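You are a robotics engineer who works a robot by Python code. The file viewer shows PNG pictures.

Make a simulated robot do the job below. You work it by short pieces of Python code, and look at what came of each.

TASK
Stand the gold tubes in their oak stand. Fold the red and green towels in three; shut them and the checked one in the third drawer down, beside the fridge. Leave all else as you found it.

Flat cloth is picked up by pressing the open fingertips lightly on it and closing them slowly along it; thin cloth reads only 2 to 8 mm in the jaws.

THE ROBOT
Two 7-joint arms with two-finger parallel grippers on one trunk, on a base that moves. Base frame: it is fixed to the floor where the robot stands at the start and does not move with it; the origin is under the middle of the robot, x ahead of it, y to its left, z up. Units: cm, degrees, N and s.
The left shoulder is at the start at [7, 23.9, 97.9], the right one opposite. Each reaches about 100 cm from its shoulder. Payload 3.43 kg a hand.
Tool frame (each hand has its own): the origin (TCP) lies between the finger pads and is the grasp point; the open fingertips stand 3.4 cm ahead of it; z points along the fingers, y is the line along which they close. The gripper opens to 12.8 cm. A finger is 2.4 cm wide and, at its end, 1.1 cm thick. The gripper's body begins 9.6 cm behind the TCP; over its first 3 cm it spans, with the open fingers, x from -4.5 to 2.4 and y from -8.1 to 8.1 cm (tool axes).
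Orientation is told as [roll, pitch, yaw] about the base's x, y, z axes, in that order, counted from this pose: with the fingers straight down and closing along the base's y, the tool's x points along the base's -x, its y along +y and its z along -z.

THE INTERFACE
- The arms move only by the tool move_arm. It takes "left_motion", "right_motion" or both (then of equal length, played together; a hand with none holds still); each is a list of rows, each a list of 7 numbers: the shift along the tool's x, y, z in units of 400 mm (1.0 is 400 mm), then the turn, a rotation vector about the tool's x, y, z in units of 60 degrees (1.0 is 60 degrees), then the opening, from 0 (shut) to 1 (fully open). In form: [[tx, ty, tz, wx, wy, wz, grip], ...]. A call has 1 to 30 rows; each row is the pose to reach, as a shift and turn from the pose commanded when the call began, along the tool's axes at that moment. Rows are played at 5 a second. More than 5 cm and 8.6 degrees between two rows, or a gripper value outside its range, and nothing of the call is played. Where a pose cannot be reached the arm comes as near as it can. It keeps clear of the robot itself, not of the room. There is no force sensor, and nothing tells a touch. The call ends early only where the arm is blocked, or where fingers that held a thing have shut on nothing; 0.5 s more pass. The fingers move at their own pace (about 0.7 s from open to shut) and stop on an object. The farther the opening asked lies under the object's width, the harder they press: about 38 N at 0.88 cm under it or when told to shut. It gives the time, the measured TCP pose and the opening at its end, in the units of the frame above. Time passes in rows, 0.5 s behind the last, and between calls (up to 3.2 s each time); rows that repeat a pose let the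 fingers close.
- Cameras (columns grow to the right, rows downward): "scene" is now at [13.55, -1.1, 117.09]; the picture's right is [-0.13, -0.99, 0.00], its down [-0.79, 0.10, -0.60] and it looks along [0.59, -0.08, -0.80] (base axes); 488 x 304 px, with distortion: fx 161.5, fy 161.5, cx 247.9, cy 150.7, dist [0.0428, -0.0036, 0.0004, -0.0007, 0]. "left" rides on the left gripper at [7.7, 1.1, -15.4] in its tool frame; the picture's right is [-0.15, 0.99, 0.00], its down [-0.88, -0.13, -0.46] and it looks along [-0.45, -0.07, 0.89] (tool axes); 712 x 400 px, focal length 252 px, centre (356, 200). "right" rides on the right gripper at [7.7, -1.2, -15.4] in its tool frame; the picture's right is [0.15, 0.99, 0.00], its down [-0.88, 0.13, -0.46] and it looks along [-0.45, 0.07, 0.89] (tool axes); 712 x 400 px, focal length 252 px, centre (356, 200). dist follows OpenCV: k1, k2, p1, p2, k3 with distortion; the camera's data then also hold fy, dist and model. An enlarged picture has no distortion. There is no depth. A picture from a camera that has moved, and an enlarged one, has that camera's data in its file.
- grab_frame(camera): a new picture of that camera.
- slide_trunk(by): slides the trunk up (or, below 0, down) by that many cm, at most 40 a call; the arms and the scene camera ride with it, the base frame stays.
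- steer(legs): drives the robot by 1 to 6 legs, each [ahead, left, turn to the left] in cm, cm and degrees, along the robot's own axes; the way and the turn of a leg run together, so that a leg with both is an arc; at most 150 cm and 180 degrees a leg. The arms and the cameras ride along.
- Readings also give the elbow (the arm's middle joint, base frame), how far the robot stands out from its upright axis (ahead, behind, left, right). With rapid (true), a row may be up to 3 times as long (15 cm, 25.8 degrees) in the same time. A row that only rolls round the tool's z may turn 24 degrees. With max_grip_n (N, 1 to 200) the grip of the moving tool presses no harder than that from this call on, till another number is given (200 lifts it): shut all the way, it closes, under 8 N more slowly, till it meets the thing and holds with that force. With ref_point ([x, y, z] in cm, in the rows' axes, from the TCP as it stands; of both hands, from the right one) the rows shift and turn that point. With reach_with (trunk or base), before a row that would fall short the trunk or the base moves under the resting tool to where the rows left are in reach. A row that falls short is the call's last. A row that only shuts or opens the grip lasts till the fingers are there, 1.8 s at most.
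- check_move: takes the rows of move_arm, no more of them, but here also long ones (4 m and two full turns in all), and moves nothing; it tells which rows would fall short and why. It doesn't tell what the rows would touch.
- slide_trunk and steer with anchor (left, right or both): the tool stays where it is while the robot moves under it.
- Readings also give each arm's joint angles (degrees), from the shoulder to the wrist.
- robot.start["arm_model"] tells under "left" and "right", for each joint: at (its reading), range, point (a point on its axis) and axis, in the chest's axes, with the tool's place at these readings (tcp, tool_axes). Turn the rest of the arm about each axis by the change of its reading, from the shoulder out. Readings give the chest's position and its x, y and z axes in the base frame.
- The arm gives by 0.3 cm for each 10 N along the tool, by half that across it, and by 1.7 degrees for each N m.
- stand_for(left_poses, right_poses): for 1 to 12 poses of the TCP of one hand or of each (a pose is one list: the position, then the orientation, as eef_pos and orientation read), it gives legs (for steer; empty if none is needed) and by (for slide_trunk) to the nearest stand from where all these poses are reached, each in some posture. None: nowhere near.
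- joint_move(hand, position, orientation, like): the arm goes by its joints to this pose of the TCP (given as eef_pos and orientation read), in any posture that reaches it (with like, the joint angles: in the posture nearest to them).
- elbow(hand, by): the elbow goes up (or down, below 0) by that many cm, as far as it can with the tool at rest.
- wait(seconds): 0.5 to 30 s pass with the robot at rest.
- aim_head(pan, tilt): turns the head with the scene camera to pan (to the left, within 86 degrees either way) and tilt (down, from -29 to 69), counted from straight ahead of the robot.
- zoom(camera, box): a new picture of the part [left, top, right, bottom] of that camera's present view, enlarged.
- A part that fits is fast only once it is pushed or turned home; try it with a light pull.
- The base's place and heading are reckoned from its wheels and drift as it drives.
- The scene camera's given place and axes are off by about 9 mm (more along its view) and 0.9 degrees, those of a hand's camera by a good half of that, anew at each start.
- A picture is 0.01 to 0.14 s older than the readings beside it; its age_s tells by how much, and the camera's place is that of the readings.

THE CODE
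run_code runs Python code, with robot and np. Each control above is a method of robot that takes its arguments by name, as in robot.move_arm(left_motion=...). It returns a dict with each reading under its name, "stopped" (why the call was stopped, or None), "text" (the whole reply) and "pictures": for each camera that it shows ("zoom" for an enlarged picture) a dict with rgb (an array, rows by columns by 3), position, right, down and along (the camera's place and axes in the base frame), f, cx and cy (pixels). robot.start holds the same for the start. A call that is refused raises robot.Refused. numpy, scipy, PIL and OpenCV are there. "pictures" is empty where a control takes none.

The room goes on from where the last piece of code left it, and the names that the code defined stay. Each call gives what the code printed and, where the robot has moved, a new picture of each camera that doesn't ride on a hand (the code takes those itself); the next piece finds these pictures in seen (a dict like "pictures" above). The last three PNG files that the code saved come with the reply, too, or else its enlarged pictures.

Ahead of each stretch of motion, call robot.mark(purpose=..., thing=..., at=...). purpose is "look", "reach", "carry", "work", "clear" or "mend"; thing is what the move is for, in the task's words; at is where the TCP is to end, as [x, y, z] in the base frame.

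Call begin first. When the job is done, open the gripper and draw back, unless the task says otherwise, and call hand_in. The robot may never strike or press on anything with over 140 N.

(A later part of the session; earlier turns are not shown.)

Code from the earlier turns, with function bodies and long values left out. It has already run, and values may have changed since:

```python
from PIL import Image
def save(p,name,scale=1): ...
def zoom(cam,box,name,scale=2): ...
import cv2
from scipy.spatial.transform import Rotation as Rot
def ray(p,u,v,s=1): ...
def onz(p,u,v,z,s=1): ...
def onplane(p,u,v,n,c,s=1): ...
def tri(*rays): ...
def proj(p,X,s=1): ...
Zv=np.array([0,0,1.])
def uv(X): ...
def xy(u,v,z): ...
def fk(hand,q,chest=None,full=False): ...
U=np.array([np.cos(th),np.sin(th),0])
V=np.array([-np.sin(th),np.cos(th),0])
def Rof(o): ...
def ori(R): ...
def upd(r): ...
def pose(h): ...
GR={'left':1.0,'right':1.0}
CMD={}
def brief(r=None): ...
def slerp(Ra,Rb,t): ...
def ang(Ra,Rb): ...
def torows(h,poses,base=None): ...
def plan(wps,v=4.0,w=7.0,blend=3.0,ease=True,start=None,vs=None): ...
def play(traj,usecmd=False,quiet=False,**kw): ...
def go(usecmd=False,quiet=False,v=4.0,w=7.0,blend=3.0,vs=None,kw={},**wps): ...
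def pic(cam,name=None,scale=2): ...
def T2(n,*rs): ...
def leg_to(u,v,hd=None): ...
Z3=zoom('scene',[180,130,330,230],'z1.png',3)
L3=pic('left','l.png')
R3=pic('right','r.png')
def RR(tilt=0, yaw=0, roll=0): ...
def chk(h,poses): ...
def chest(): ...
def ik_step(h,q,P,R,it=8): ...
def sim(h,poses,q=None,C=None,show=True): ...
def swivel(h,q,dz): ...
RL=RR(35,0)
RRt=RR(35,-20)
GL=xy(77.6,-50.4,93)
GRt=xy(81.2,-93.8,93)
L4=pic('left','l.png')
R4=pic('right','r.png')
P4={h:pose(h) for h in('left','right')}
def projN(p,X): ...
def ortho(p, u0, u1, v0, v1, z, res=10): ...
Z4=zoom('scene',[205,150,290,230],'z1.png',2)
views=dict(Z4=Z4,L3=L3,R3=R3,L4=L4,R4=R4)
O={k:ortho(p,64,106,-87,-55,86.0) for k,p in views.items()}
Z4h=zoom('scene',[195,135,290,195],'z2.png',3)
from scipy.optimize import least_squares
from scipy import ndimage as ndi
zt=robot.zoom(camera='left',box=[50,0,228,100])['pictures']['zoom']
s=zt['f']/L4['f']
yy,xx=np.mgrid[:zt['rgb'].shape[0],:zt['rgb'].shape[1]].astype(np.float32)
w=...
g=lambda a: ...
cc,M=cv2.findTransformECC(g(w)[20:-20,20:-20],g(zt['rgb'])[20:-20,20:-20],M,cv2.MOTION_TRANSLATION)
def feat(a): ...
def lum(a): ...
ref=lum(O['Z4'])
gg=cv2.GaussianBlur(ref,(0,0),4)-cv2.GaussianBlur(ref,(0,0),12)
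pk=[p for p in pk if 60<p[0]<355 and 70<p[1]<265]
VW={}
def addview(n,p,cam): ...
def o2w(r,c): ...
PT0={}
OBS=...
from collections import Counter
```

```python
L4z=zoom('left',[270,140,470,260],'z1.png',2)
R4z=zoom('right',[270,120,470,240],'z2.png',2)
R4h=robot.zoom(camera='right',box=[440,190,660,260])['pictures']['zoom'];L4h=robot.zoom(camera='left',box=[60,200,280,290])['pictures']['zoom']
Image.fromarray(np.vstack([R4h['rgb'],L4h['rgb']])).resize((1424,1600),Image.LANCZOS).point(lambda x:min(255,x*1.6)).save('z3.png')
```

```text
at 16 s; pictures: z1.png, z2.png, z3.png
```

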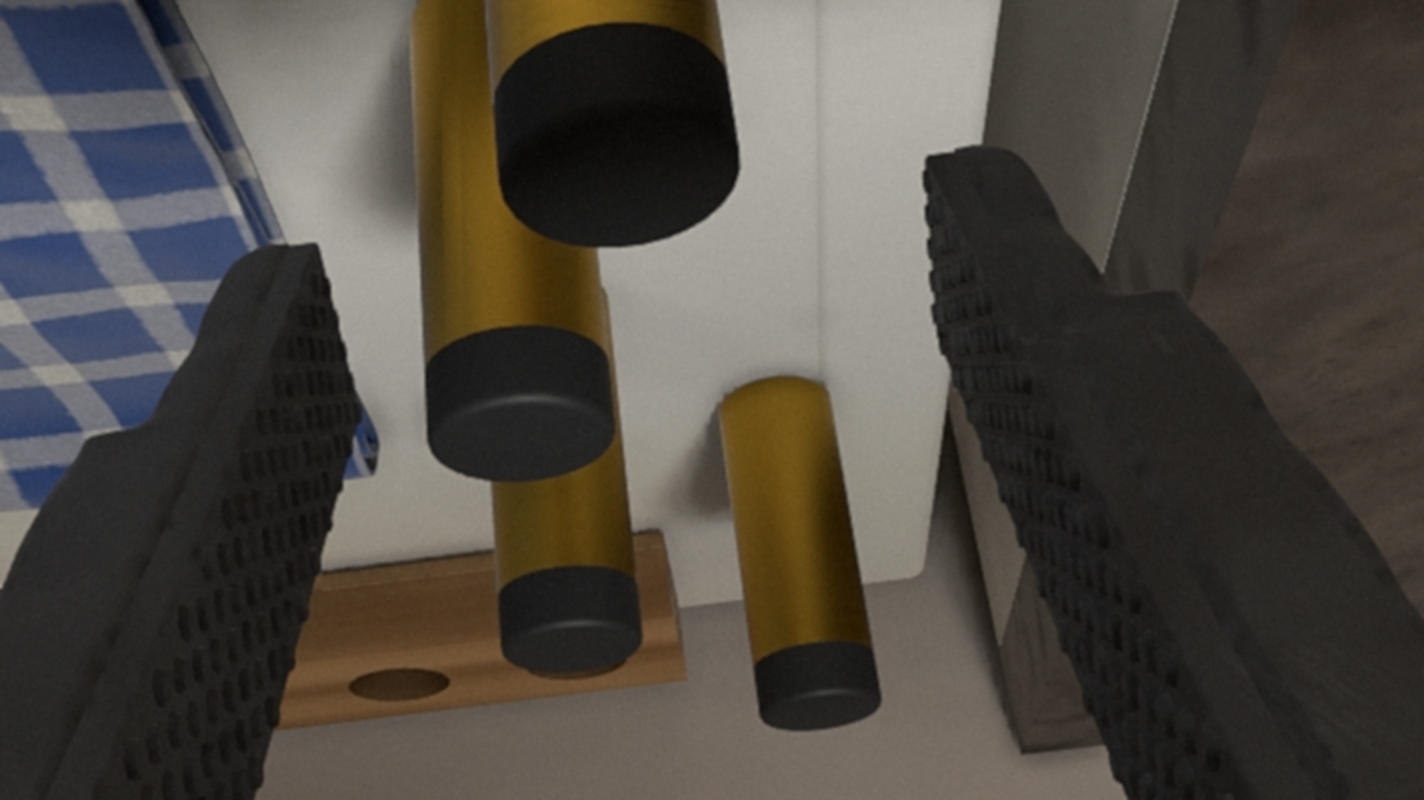

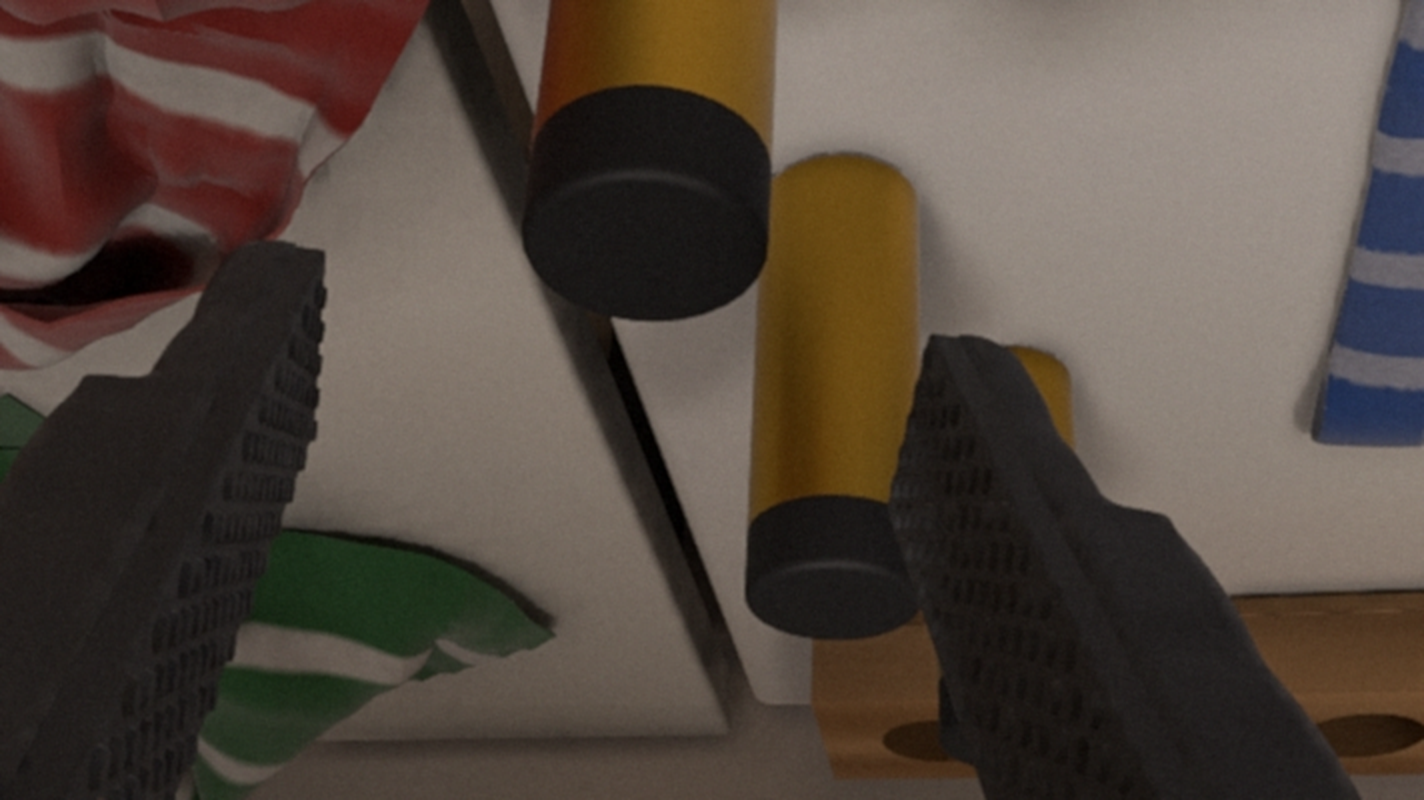

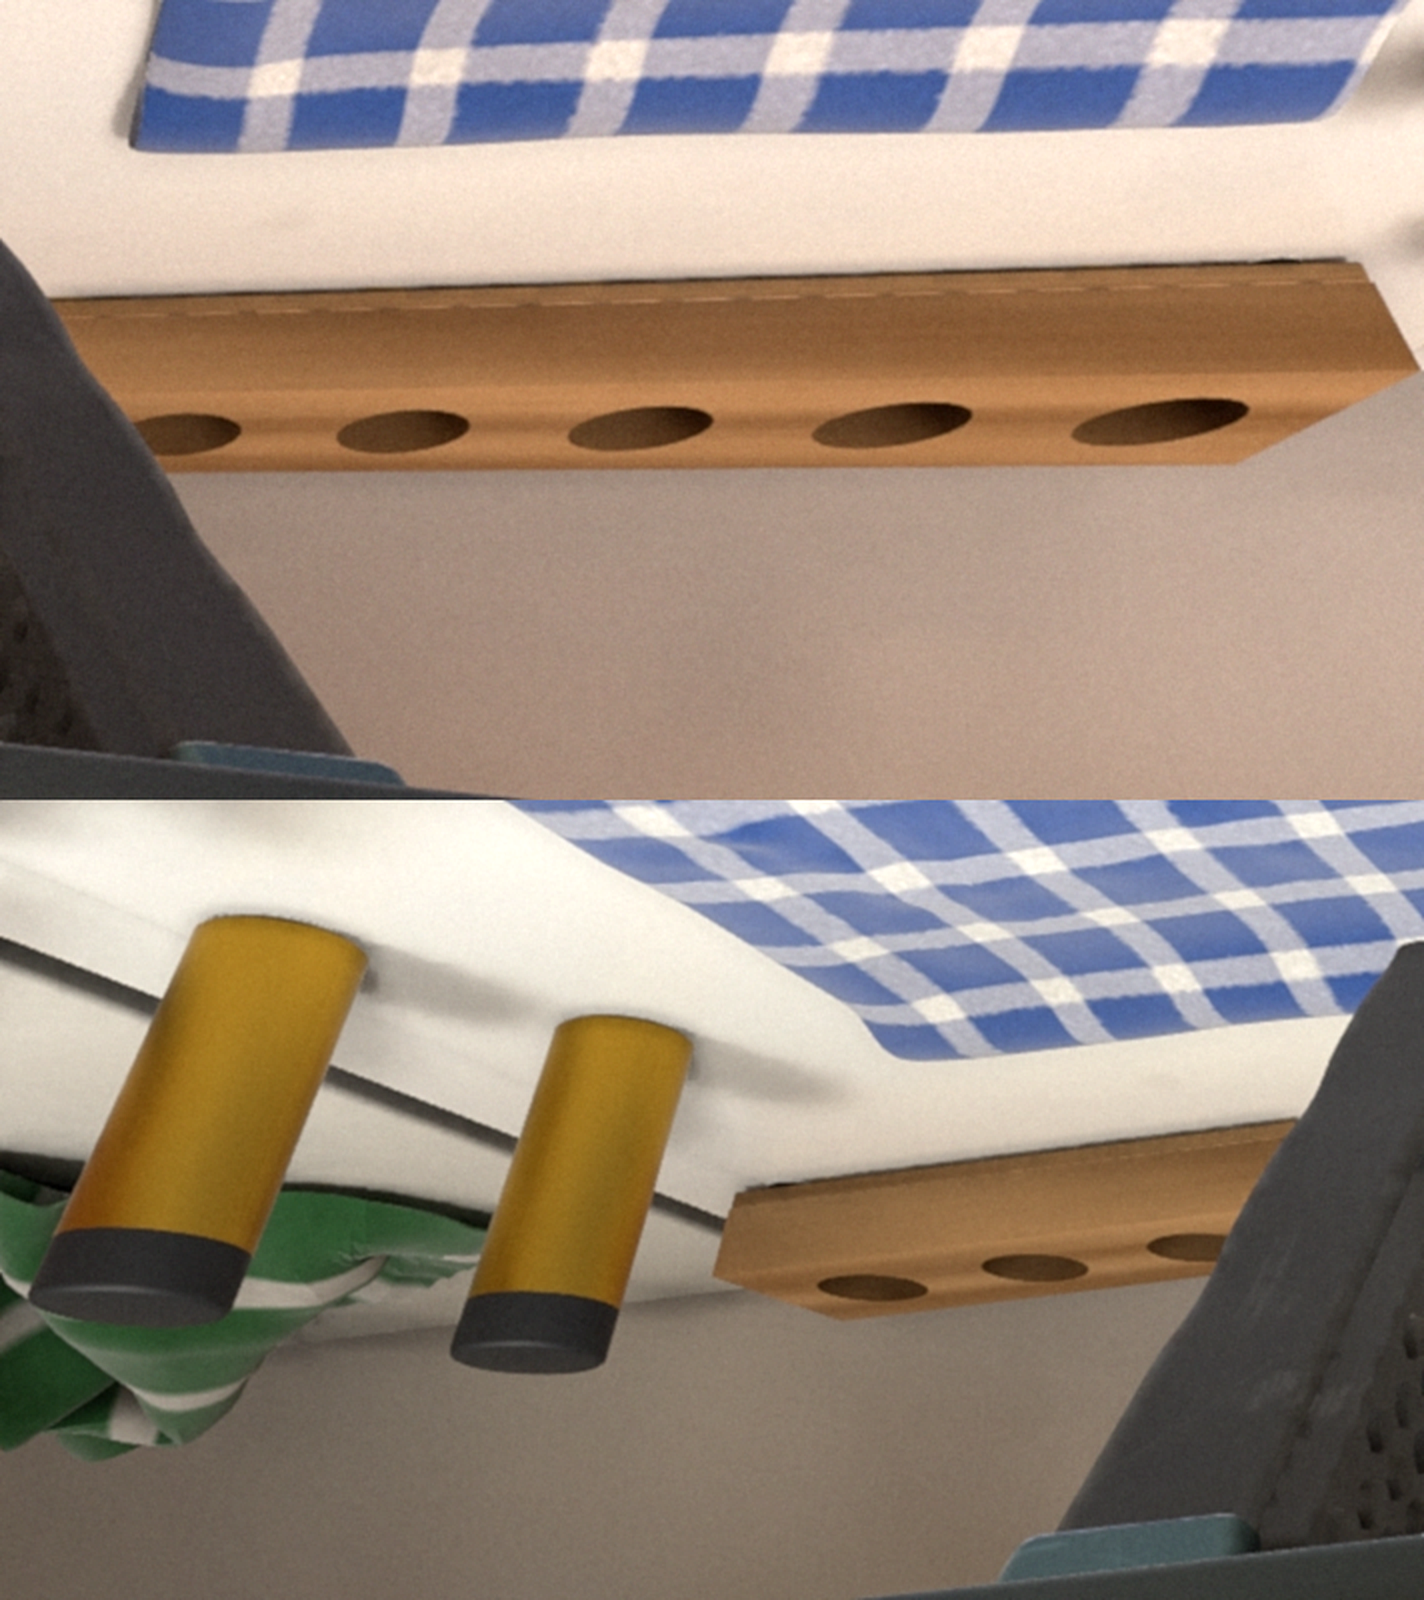

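```python
for n,p,c in(('L4z',L4z,'left'),('R4z',R4z,'right'),('R4h',R4h,'right'),('L4h',L4h,'left'),('Z4h',Z4h,'scene'),('Z3',Z3,'scene')): addview(n,p,c)
def ob(view,s,w=1.0,dy=0,**pts):
    for k,(a,b) in pts.items(): OBS.append((view,k,(a+.5)/s-.5,(b-dy+.5)/s-.5,w))
ob('L4z',2,t4=(619,176),t3=(521,437),t2=(572,646),t1=(820,709),h2=(399,684),sLb=(686,679),sLf0=(662,533))
ob('R4z',2,t7=(645,243),t6=(832,599))
ob('R4h',2,h1=(1160,422),h2=(892,425),h3=(640,428),h4=(403,431),sLf=(1419,369),sLb=(1237,464),sLf0=(1362,263))
ob('L4h',2,dy=800,t6=(129,1304),t5=(528,1356),h7=(872,1288),h6=(1035,1268),sRf=(713,1275),sRb=(843,1321),sRf0=(737,1193))
ob('Z4h',3,h1=(318,173),h2=(471,161),h3=(621,151),h4=(771,139),h5=(920,128),h6=(1067,117),h7=(1213,106),sLb=(234,127),sLf=(226,236),sRb=(1279,51),sRf=(1314,153),sLf0=(237,288),sRf0=(1305,204),t1=(72,281),t2=(220,419),t3=(181,680),t5=(1257,268),t6=(1395,409))
ob('L3',2,.4,t4=(638,420),t3=(624,519));ob('R3',2,.4,t4=(1317,481),t7=(620,443));ob('Z3',3,.5,t7=(1099,447))
# fingertip corners: (view, side, gap, px)
FING=[('L4z',-1,7.01,(317,244),2),('L4z',1,7.01,(925,157),2),('R4z',-1,7.01,(325,251),2),('R4z',1,7.01,(931,335),2),('L3',-1,12.79,(550,364),2),('L3',1,12.79,(881,317),2),('R3',-1,12.79,(547,307),2),('R3',1,12.79,(880,351),2)]
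TP={'L4z':P4['left'],'R4z':P4['right'],'L3':(xy(72.02,-45.21,104.05),Rof([0,.1,-6.1])),'R3':(xy(71.76,-89.2,104.05),Rof([0,.1,-6.2]))}
CAL={c:np.zeros(6) for c in('left','right','scene')}
def cal(p,cam,d=None):
    d=CAL[cam] if d is None else d
    A=np.array([p['right'],p['down'],p['along']],float).T
    A2=A@Rot.from_rotvec(np.radians(d[3:])).as_matrix()
    q=dict(p);q.update(position=np.array(p['position'])+A@d[:3],right=A2[:,0],down=A2[:,1],along=A2[:,2],cx=p['cx']-.5,cy=p['cy']-.5);return q
def BA(verbose=True):
    names=sorted({o[1] for o in OBS}); names=[n for n in names if sum(o[1]==n for o in OBS)>=2]; ix={n:i for i,n in enumerate(names)}
    X0=np.array([tri(*[ray(cal(*VW[o[0]]),o[2],o[3]) for o in OBS if o[1]==n])[0] for n in names])
    byv={v:[o for o in OBS if o[0]==v and o[1] in ix] for v in VW}; byv={v:(np.array([ix[o[1]] for o in L]),np.array([o[2:5] for o in L],float)) for v,L in byv.items() if L}
    cs=['left','right','scene']
    def res(x,parts=False):
        D={c:x[6*i:6*i+6] for i,c in enumerate(cs)}; f=x[18:21]; X=x[21:].reshape(-1,3); out={}
        for v,(ii,a) in byv.items():
            p=cal(VW[v][0],VW[v][1],D[VW[v][1]]); z=(X[ii]-p['position'])@p['along']
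            out[v]=((projN(p,X[ii])-a[:,:2])*(z/p['f']*a[:,2])[:,None]/0.06).ravel()
        L=[]
        for v,sd,gap,px,s in FING:
            p=cal(VW[v][0],VW[v][1],D[VW[v][1]]);P,R=TP[v];Y=P+R@[f[0],sd*(gap/2+f[1]),f[2]]
            L+=list((projN(p,Y)-((np.array(px)+.5)/s-.5))*20/p['f']/0.06)
        out['fing']=np.array(L)
        out['prior']=np.r_[D['left']/np.r_[[.3]*3,[.4]*3],D['right']/np.r_[[.3]*3,[.4]*3],D['scene']/np.r_[.6,.6,.9,[.7]*3],(f-[1.1,.1,3.4])/[.2,.1,.1]]
        return out if parts else np.concatenate(list(out.values()))
    s=least_squares(res,np.r_[CAL['left'],CAL['right'],CAL['scene'],1.1,.1,3.4,X0.ravel()],loss='soft_l1',max_nfev=40)
    for i,c in enumerate(cs): CAL[c]=s.x[6*i:6*i+6]
    PT={n:s.x[21:].reshape(-1,3)[i] for n,i in ix.items()}
    if verbose:
        print(CAL,s.x[18:21]); print({k:round(float(np.sqrt(np.mean(v**2))),2) for k,v in res(s.x,True).items()})
        for n in names:
            if n[0]!='g': print(n,uv(PT[n]))
        print('towel z',np.percentile([PT[n][2] for n in names if n[0]=='g'],[5,25,50,75,95]))
    return PT
PT=BA()
```

```text
{'left': array([-0.34, -0.22, -0.04, -0.05,  0.35,  0.16]), 'right': array([-0.02,  0.29, -0.01, -0.1 ,  0.16,  0.15]), 'scene': array([-0.38,  0.53, -0.76, -0.08, -0.22,  0.22])} [1.06 0.12 3.35]
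{'Z4': 0.12, 'L3': 0.24, 'R3': 0.21, 'L4': 0.17, 'R4': 0.13, 'L4z': 0.32, 'R4z': 0.18, 'R4h': 0.18, 'L4h': 0.38, 'Z4h': 0.38, 'Z3': 0.51, 'fing': 0.84, 'prior': 0.56}
h1 [113.03 -55.45  88.08]
h2 [112.98 -61.49  88.09]
h3 [112.92 -67.5   88.1 ]
h4 [112.88 -73.52  88.14]
h6 [112.83 -85.57  88.12]
h7 [112.77 -91.59  88.14]
sLb [116.17 -51.99  88.07]
sLf [109.87 -51.99  88.05]
sLf0 [109.92 -51.96  85.12]
sRb [115.95 -95.06  88.1 ]
sRf [109.56 -94.98  88.13]
sRf0 [109.72 -95.05  85.15]
t1 [102.22 -48.08  93.95]
t2 [ 95.23 -53.6   93.95]
t3 [ 84.93 -53.02  93.86]
t4 [ 77.54 -50.48  94.09]
t5 [ 98.03 -89.18  94.04]
t6 [ 91.05 -92.19  94.09]
t7 [ 80.96 -93.48  93.81]
towel z [85.44 85.54 85.63 85.71 85.79]
at 16 s; pictures: none, as the robot has not moved
```

```python
PT['h5']=(PT['h4']+PT['h6'])/2
ZG=92.9
def atz(P,z): return np.array([P[0],P[1],z])
def hold(hands,g,n=1,**kw):
    # close/open in place
    tr={h:[(*(CMD[h] if h in CMD else pose(h)),g[h] if isinstance(g,dict) else g)]*n for h in hands}
    return play(tr,usecmd=True,**kw)
_play=play
def play(traj,usecmd=False,quiet=False,**kw):
    hs=list(traj); n=len(traj[hs[0]]); i=0
    while i<n:
        j=min(n,i+30)
        args={h+'_motion':torows(h,traj[h][i:j],CMD[h] if (usecmd or i>0) and h in CMD else None) for h in hs}
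        r=upd(robot.move_arm(**args,**kw))
        for h in hs: CMD[h]=traj[h][j-1][:2]; GR[h]=traj[h][j-1][2]
        extra=[l for l in r['text'].split('\n') if not any(l.startswith(k) for k in('time_s','left_','right_','trunk','robot x','stands','chest','head','left joints allow','right joints allow'))]
        if r['stopped'] or extra: print('!!',r['stopped'],extra)
        if r['stopped']: break
        i=j
    if not quiet: brief()
    return r
def addgrip(tr,g,n=1):
    for h in tr: tr[h]+= [(tr[h][-1][0],tr[h][-1][1],g[h] if isinstance(g,dict) else g)]*n
    return tr
GL=atz(PT['t4'],ZG);GRt=atz(PT['t7'],ZG)
robot.mark(purpose='reach',thing='gold tubes',at=list(GL))
tr=plan(dict(left=[(GL,RL,.44)],right=[(GRt,RRt,.44)]),v=3)
play(addgrip(tr,0.0),max_grip_n=20)
L5=pic('left','l.png');R5=pic('right','r.png')
for yl,yr in((-15,5),(-20,0),(-10,10)):
  for h,hole,y in(('left','h4',yl),('right','h7',yr)):
    P,R=pose(h);t=plan({h:[(P+[0,0,11],R,0),(atz(PT[hole],103)-U*5,RR(35,y),0),(atz(PT[hole],93.5),RR(35,y),0)]});sim(h,t[h])
```

```text
t 18.6 stopped None base [18.88, -69.4, -6.2] out [59.0, 30.0, 57.0, 61.0] chest z 135.93
  left uv [ 77.53 -50.44  92.92] ori [0.1, -35.1, -6.2] gap 3.12 q [49.3, 42.1, -86.1, 129.7, 16.6, -88.6, 86.5] elb [ 59.05 -16.92 114.  ]
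  right uv [ 80.99 -93.55  92.84] ori [-0.4, -35.1, -25.8] gap 3.12 q [47.5, 47.2, -79.0, 124.1, 19.9, -91.3, 94.3] elb [  56.17 -120.36  115.2 ]
left q [ 67.86  -7.5  -77.72  30.48  47.87 -47.33  31.88] elbow end [ 72.27 -52.05 120.78] v range -52.1 -16.8 zmin 114.7 maxerr 0.0 q6 -98.0 -47.0 q4 30.0 137.0
right q [ 64.23  25.47 -74.4   57.38  49.8  -50.01  33.23] elbow end [  69.2  -106.75  119.38] v range -121.0 -106.8 zmin 115.9 maxerr 0.0 q6 -100.0 -50.0 q4 57.0 131.0
left q [ 67.92  -6.33 -77.76  31.14  52.04 -45.84  24.68] elbow end [ 72.44 -51.19 120.76] v range -51.2 -16.8 zmin 114.7 maxerr 0.0 q6 -98.0 -46.0 q4 31.0 137.0
right q [ 64.07  24.59 -74.1   57.65  45.75 -52.43  40.21] elbow end [  69.37 -106.13  119.18] v range -121.0 -106.1 zmin 115.9 maxerr 0.0 q6 -100.0 -52.0 q4 58.0 131.0
left q [ 67.91  -9.13 -77.54  28.77  44.38 -48.76  38.14] elbow end [ 72.03 -53.24 120.92] v range -53.2 -16.8 zmin 114.7 maxerr 0.0 q6 -98.0 -49.0 q4 29.0 137.0
right q [ 64.46  26.16 -74.69  56.68  54.47 -47.83  25.54] elbow end [  69.08 -107.23  119.59] v range -121.0 -107.2 zmin 115.9 maxerr 0.0 q6 -100.0 -48.0 q4 57.0 131.0
at 19 s; pictures: scene, l.png, r.png
```

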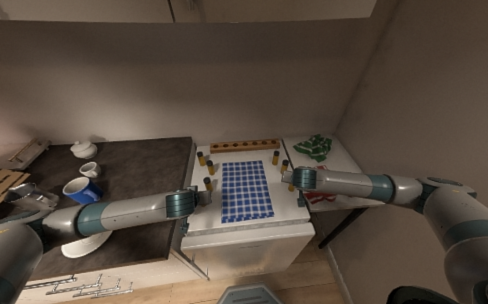

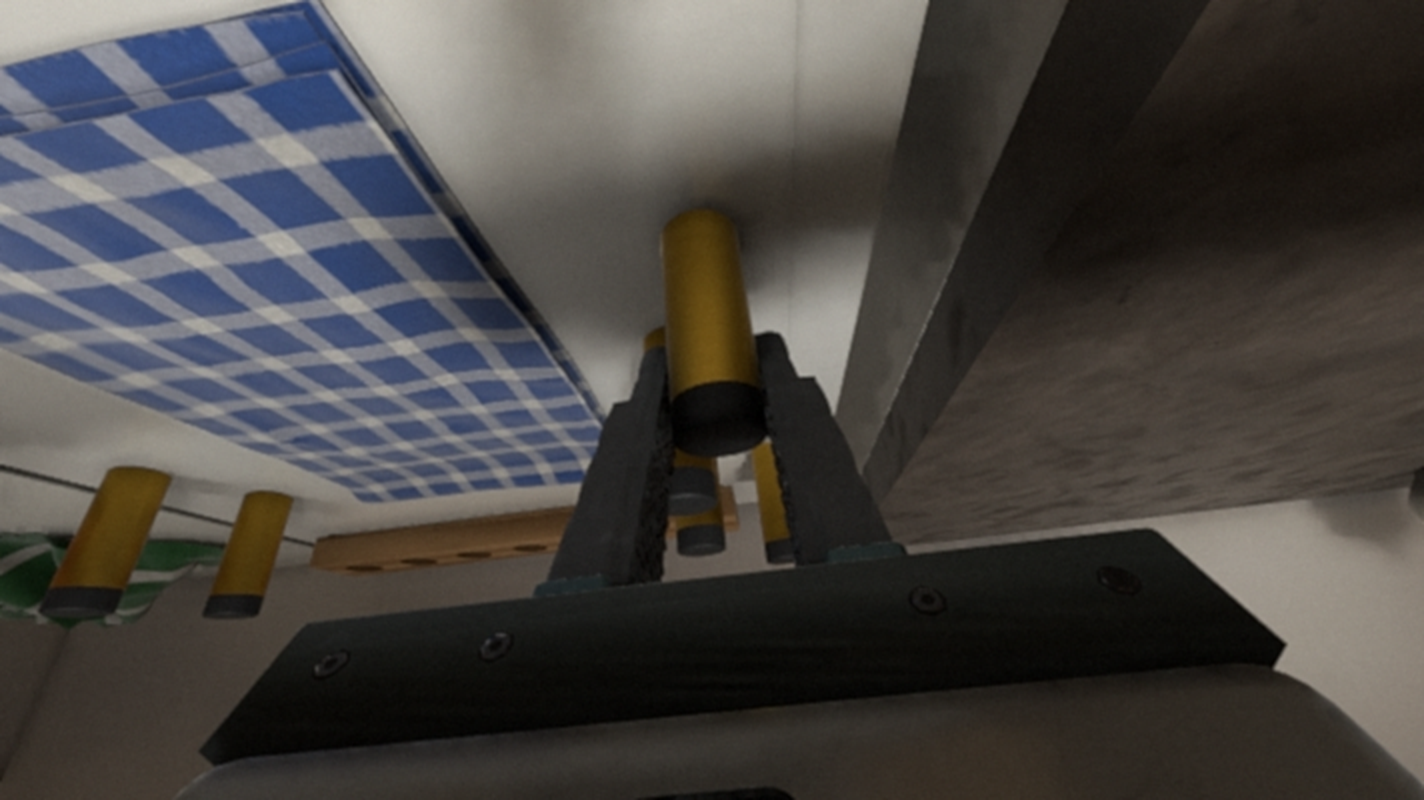

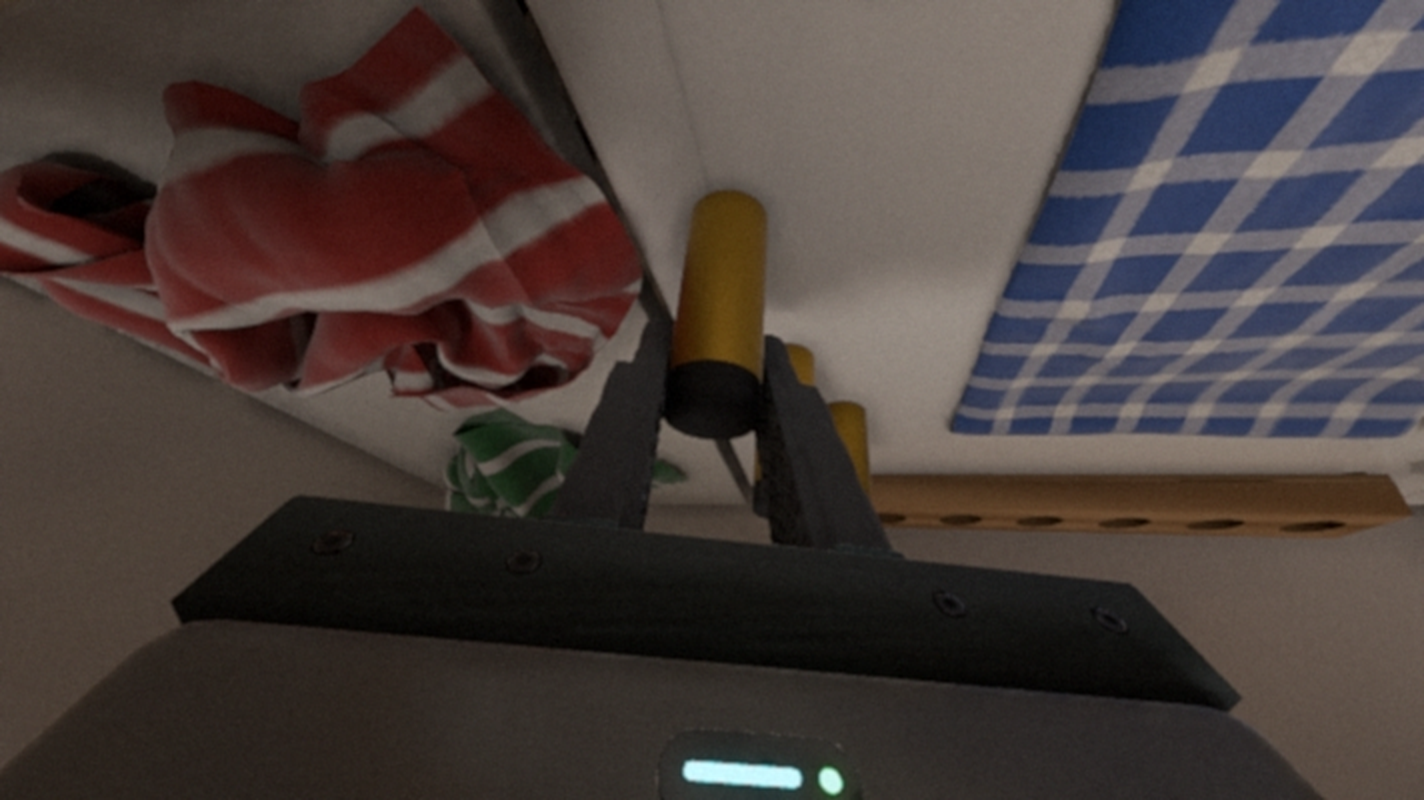

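```python
YAW=dict(left=-10,right=5)
def carry(holes,ztop=104.0,zh=97.0):
    w={}
    for h,hn in holes.items():
        P,R=pose(h); H=PT[hn]; R2=RR(35,YAW[h])
        w[h]=[(atz(P,ztop),R,0),(atz(H,ztop-1.5)-U*1.0,R2,0),(atz(H,zh),R2,0)]
    robot.mark(purpose='carry',thing='gold tubes',at=list(list(w.values())[0][-1][0]))
    return go(**w,vs=[3.5,4.3,2.5],blend=2.5)
def overlay(p,cam,h,hn,name,off=(0,0,0),scale=2,gain=1.5):
    q=cal(p,cam); im=cv2.resize(np.clip(p['rgb']*gain,0,255).astype(np.uint8),None,fx=scale,fy=scale,interpolation=cv2.INTER_CUBIC)
    a=np.linspace(0,2*np.pi,40); C=np.c_[np.cos(a),np.sin(a),0*a]
    def dr(X,col):
        for x in ((projN(q,X)+.5)*scale-.5): cv2.circle(im,(int(round(x[0])),int(round(x[1]))),1,col,-1)
    dr(PT[hn]+1.7*C,(0,255,0)); P=pose(h)[0]+off
    dr(P+[0,0,85.0-ZG]+1.5*C,(255,0,0)); dr(P+[0,0,94-ZG]+1.57*C,(0,255,255))
    return im
def insp(holes):
    ims=[]
    for h,hn in holes.items():
        p=robot.zoom(camera=h,box=[235,60,475,240])['pictures']['zoom']; ims.append(overlay(p,h,h,hn,None))
    Image.fromarray(np.vstack(ims)).save('z1.png')
HO=dict(left='h4',right='h7')
carry(HO); insp(HO)
for h in HO: print(uv(PT[HO[h]]))
```

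```text
t 23.5 stopped None base [18.88, -69.4, -6.2] out [90.0, 30.0, 30.0, 50.0] chest z 135.92
  left uv [112.89 -73.56  97.06] ori [0.0, -35.2, -15.9] gap 3.1 q [69.4, -4.6, -76.7, 40.6, 42.2, -55.6, 42.8] elb [ 73.01 -49.86 121.8 ]
  right uv [112.77 -91.55  97.17] ori [0.2, -35.3, -1.1] gap 3.12 q [65.9, 27.9, -72.8, 63.9, 49.0, -54.8, 35.5] elb [  68.92 -108.49  120.8 ]
[112.88 -73.52  88.14]
[112.77 -91.59  88.14]
at 23 s; pictures: scene, z1.png
```

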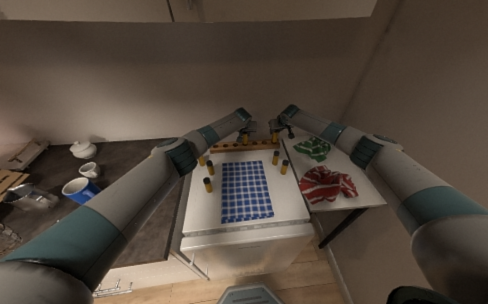

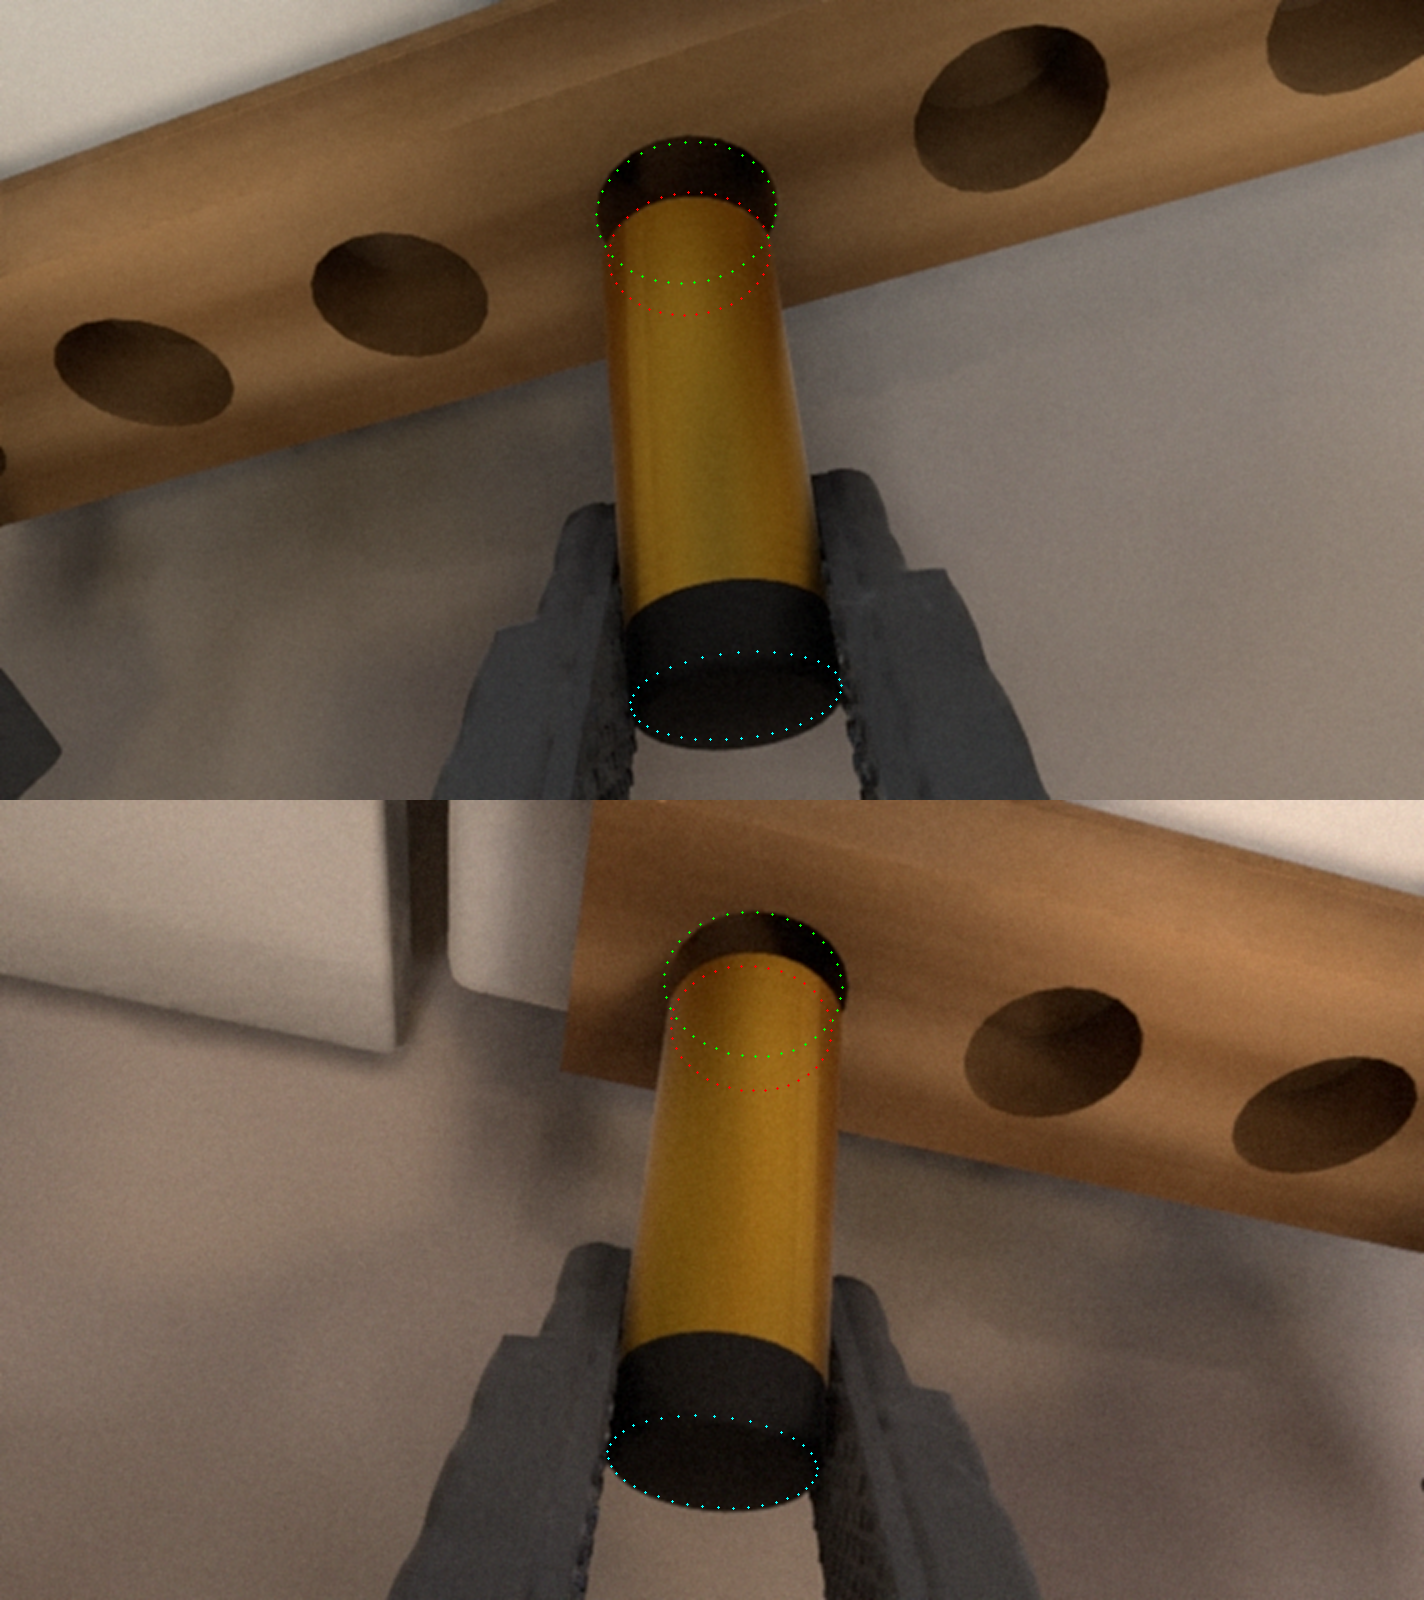

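```python
def zat(cam,X,half=45,asp=None):
    p=pic(cam); c=projN(p,X); W,H=p['rgb'].shape[1],p['rgb'].shape[0]
    hw=half*W/H
    c=np.array([np.clip(c[0],hw,W-hw),np.clip(c[1],half,H-half)])
    return robot.zoom(camera=cam,box=[float(c[0]-hw),float(c[1]-half),float(c[0]+hw),float(c[1]+half)])['pictures']['zoom']
def cross(holes):
    ims=[]
    for h,hn in holes.items():
        o='left' if h=='right' else 'right'
        p=zat(o,PT[hn]+[0,0,4.5],85); ims.append(overlay(p,o,h,hn,None))
    Image.fromarray(np.vstack(ims)).save('z1.png')
cross(HO)
TZ=zoom('scene',[288,128,368,208],'z2.png',3)
```

```text
at 23 s; pictures: z1.png, z2.png
```

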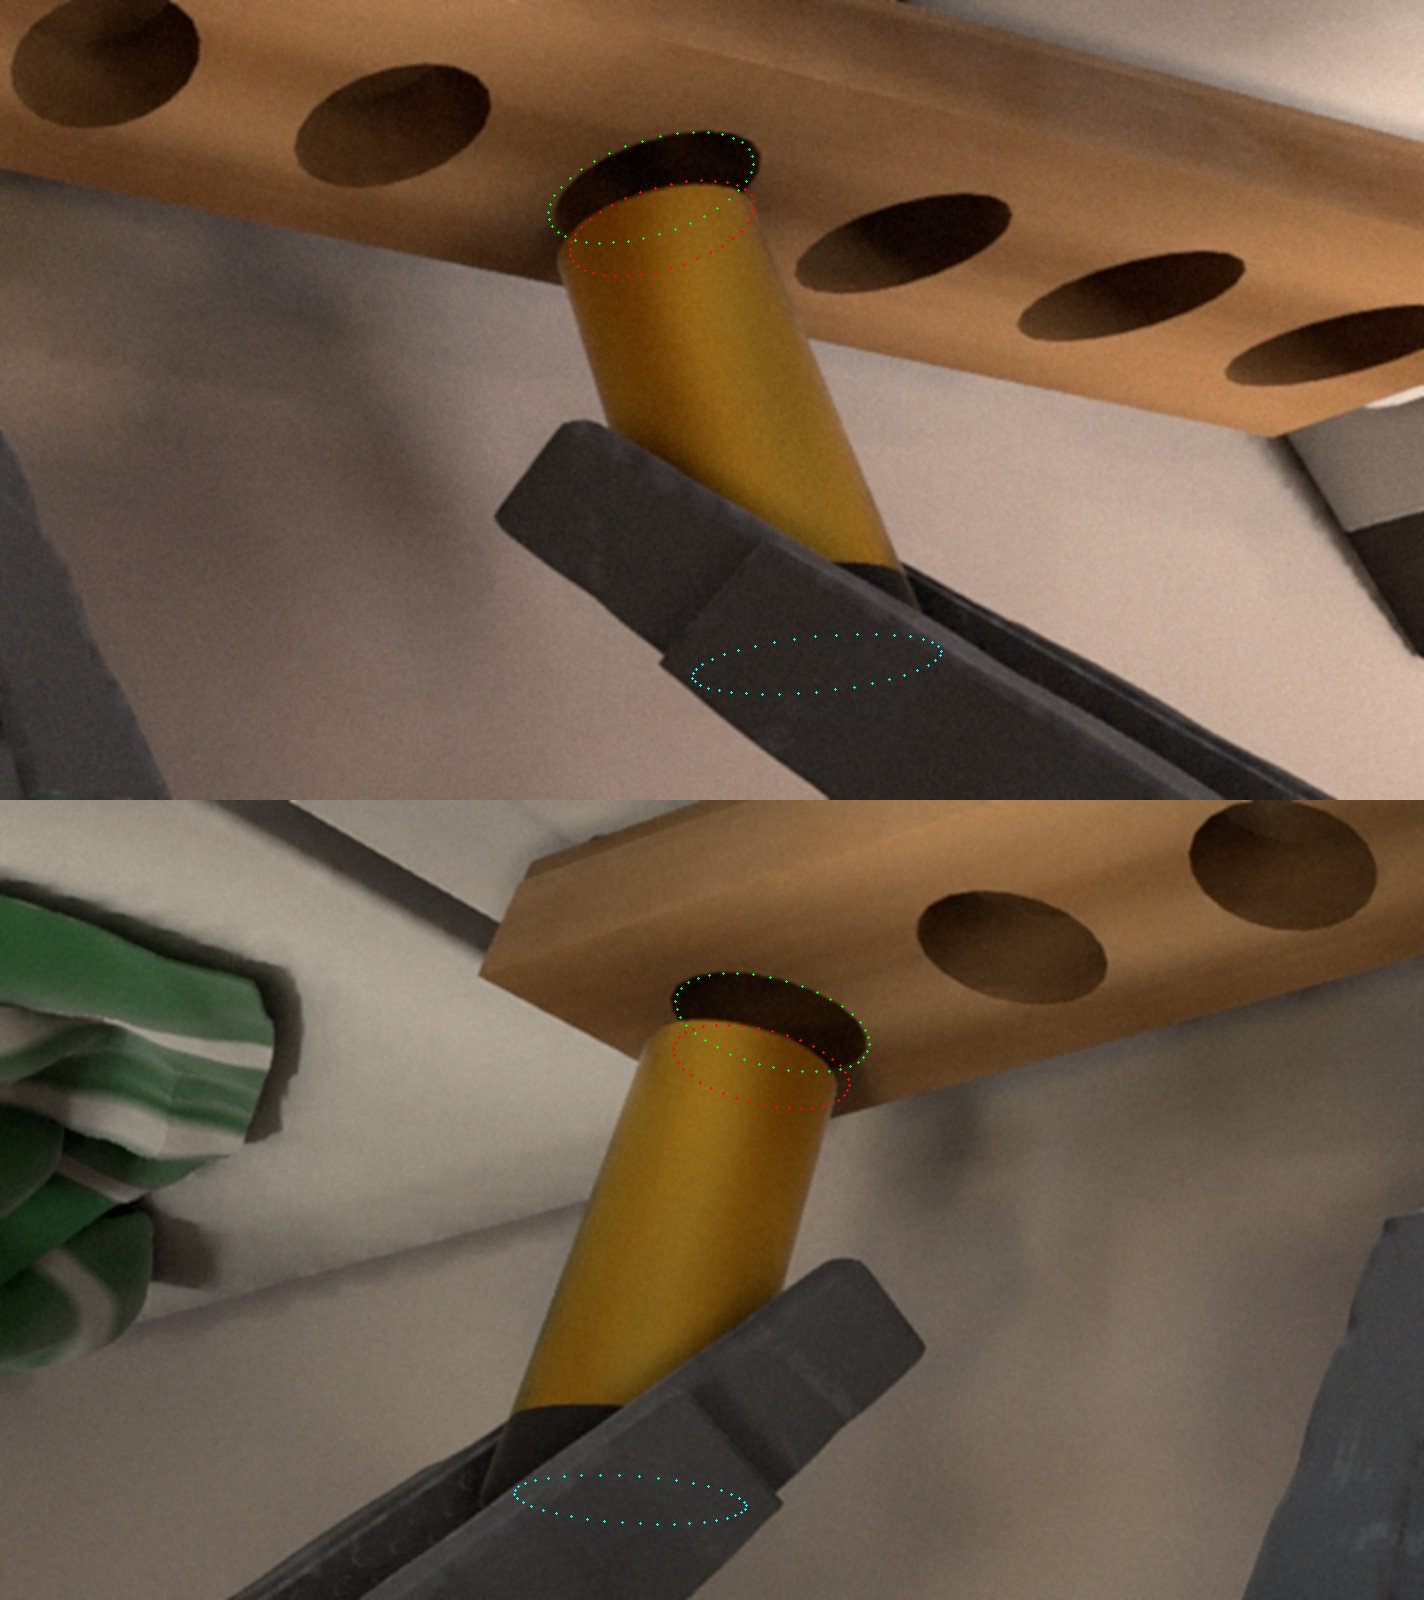

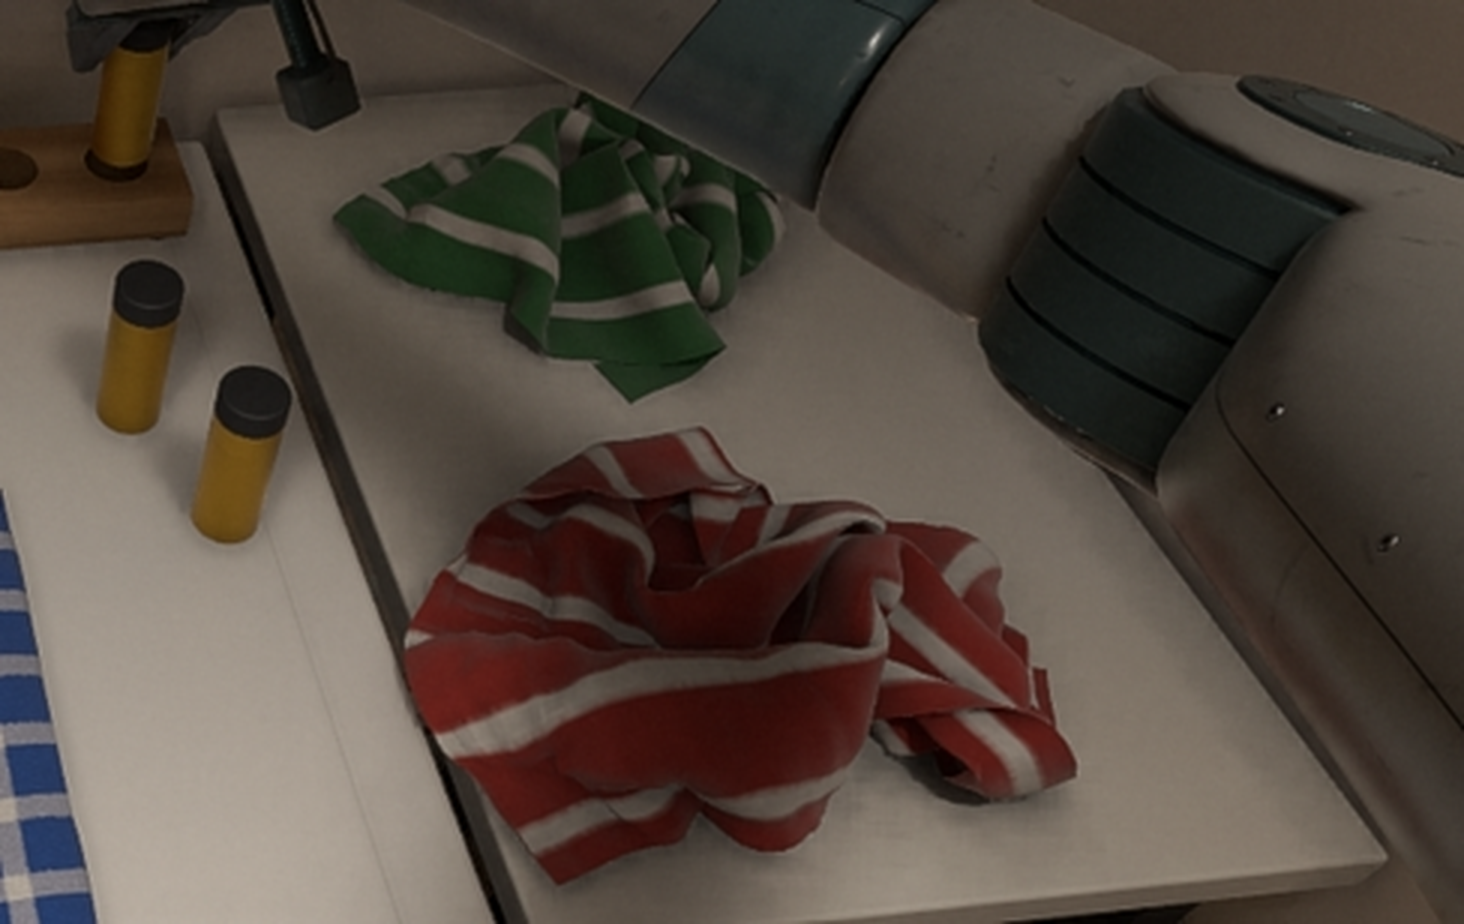

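```python
def insert(holes,du={},dv={}):
    w={}
    for h,hn in holes.items():
        H=PT[hn]+U*du.get(h,0)+V*dv.get(h,0); R2=RR(35,YAW[h])
        w[h]=[(atz(H,96.6),R2,0),(atz(H,93.65),R2,0)]
    robot.mark(purpose='carry',thing='gold tubes',at=list(list(w.values())[0][-1][0]))
    tr=plan(w,vs=[0.6,1.2],blend=0.1)
    return play(tr)
insert(HO,du=dict(left=-.2,right=.33))
Z5=zoom('scene',[195,115,305,175],'z1.png',3)
cross(HO); Image.open('z1.png').save('z2.png'); save(Z5,'z1.png',2)
```

```text
t 24.9 stopped None base [18.88, -69.4, -6.2] out [90.0, 30.0, 30.0, 48.0] chest z 135.93
  left uv [112.78 -73.55  93.71] ori [0.0, -34.7, -15.9] gap 3.1 q [67.5, -7.0, -76.4, 34.2, 41.9, -51.6, 40.4] elb [ 72.19 -51.65 120.5 ]
  right uv [113.08 -91.61  93.65] ori [0.4, -34.8, -0.7] gap 3.12 q [63.9, 25.8, -72.6, 58.5, 49.4, -51.1, 32.4] elb [  68.96 -106.98  119.3 ]
at 25 s; pictures: scene, z2.png, z1.png
```

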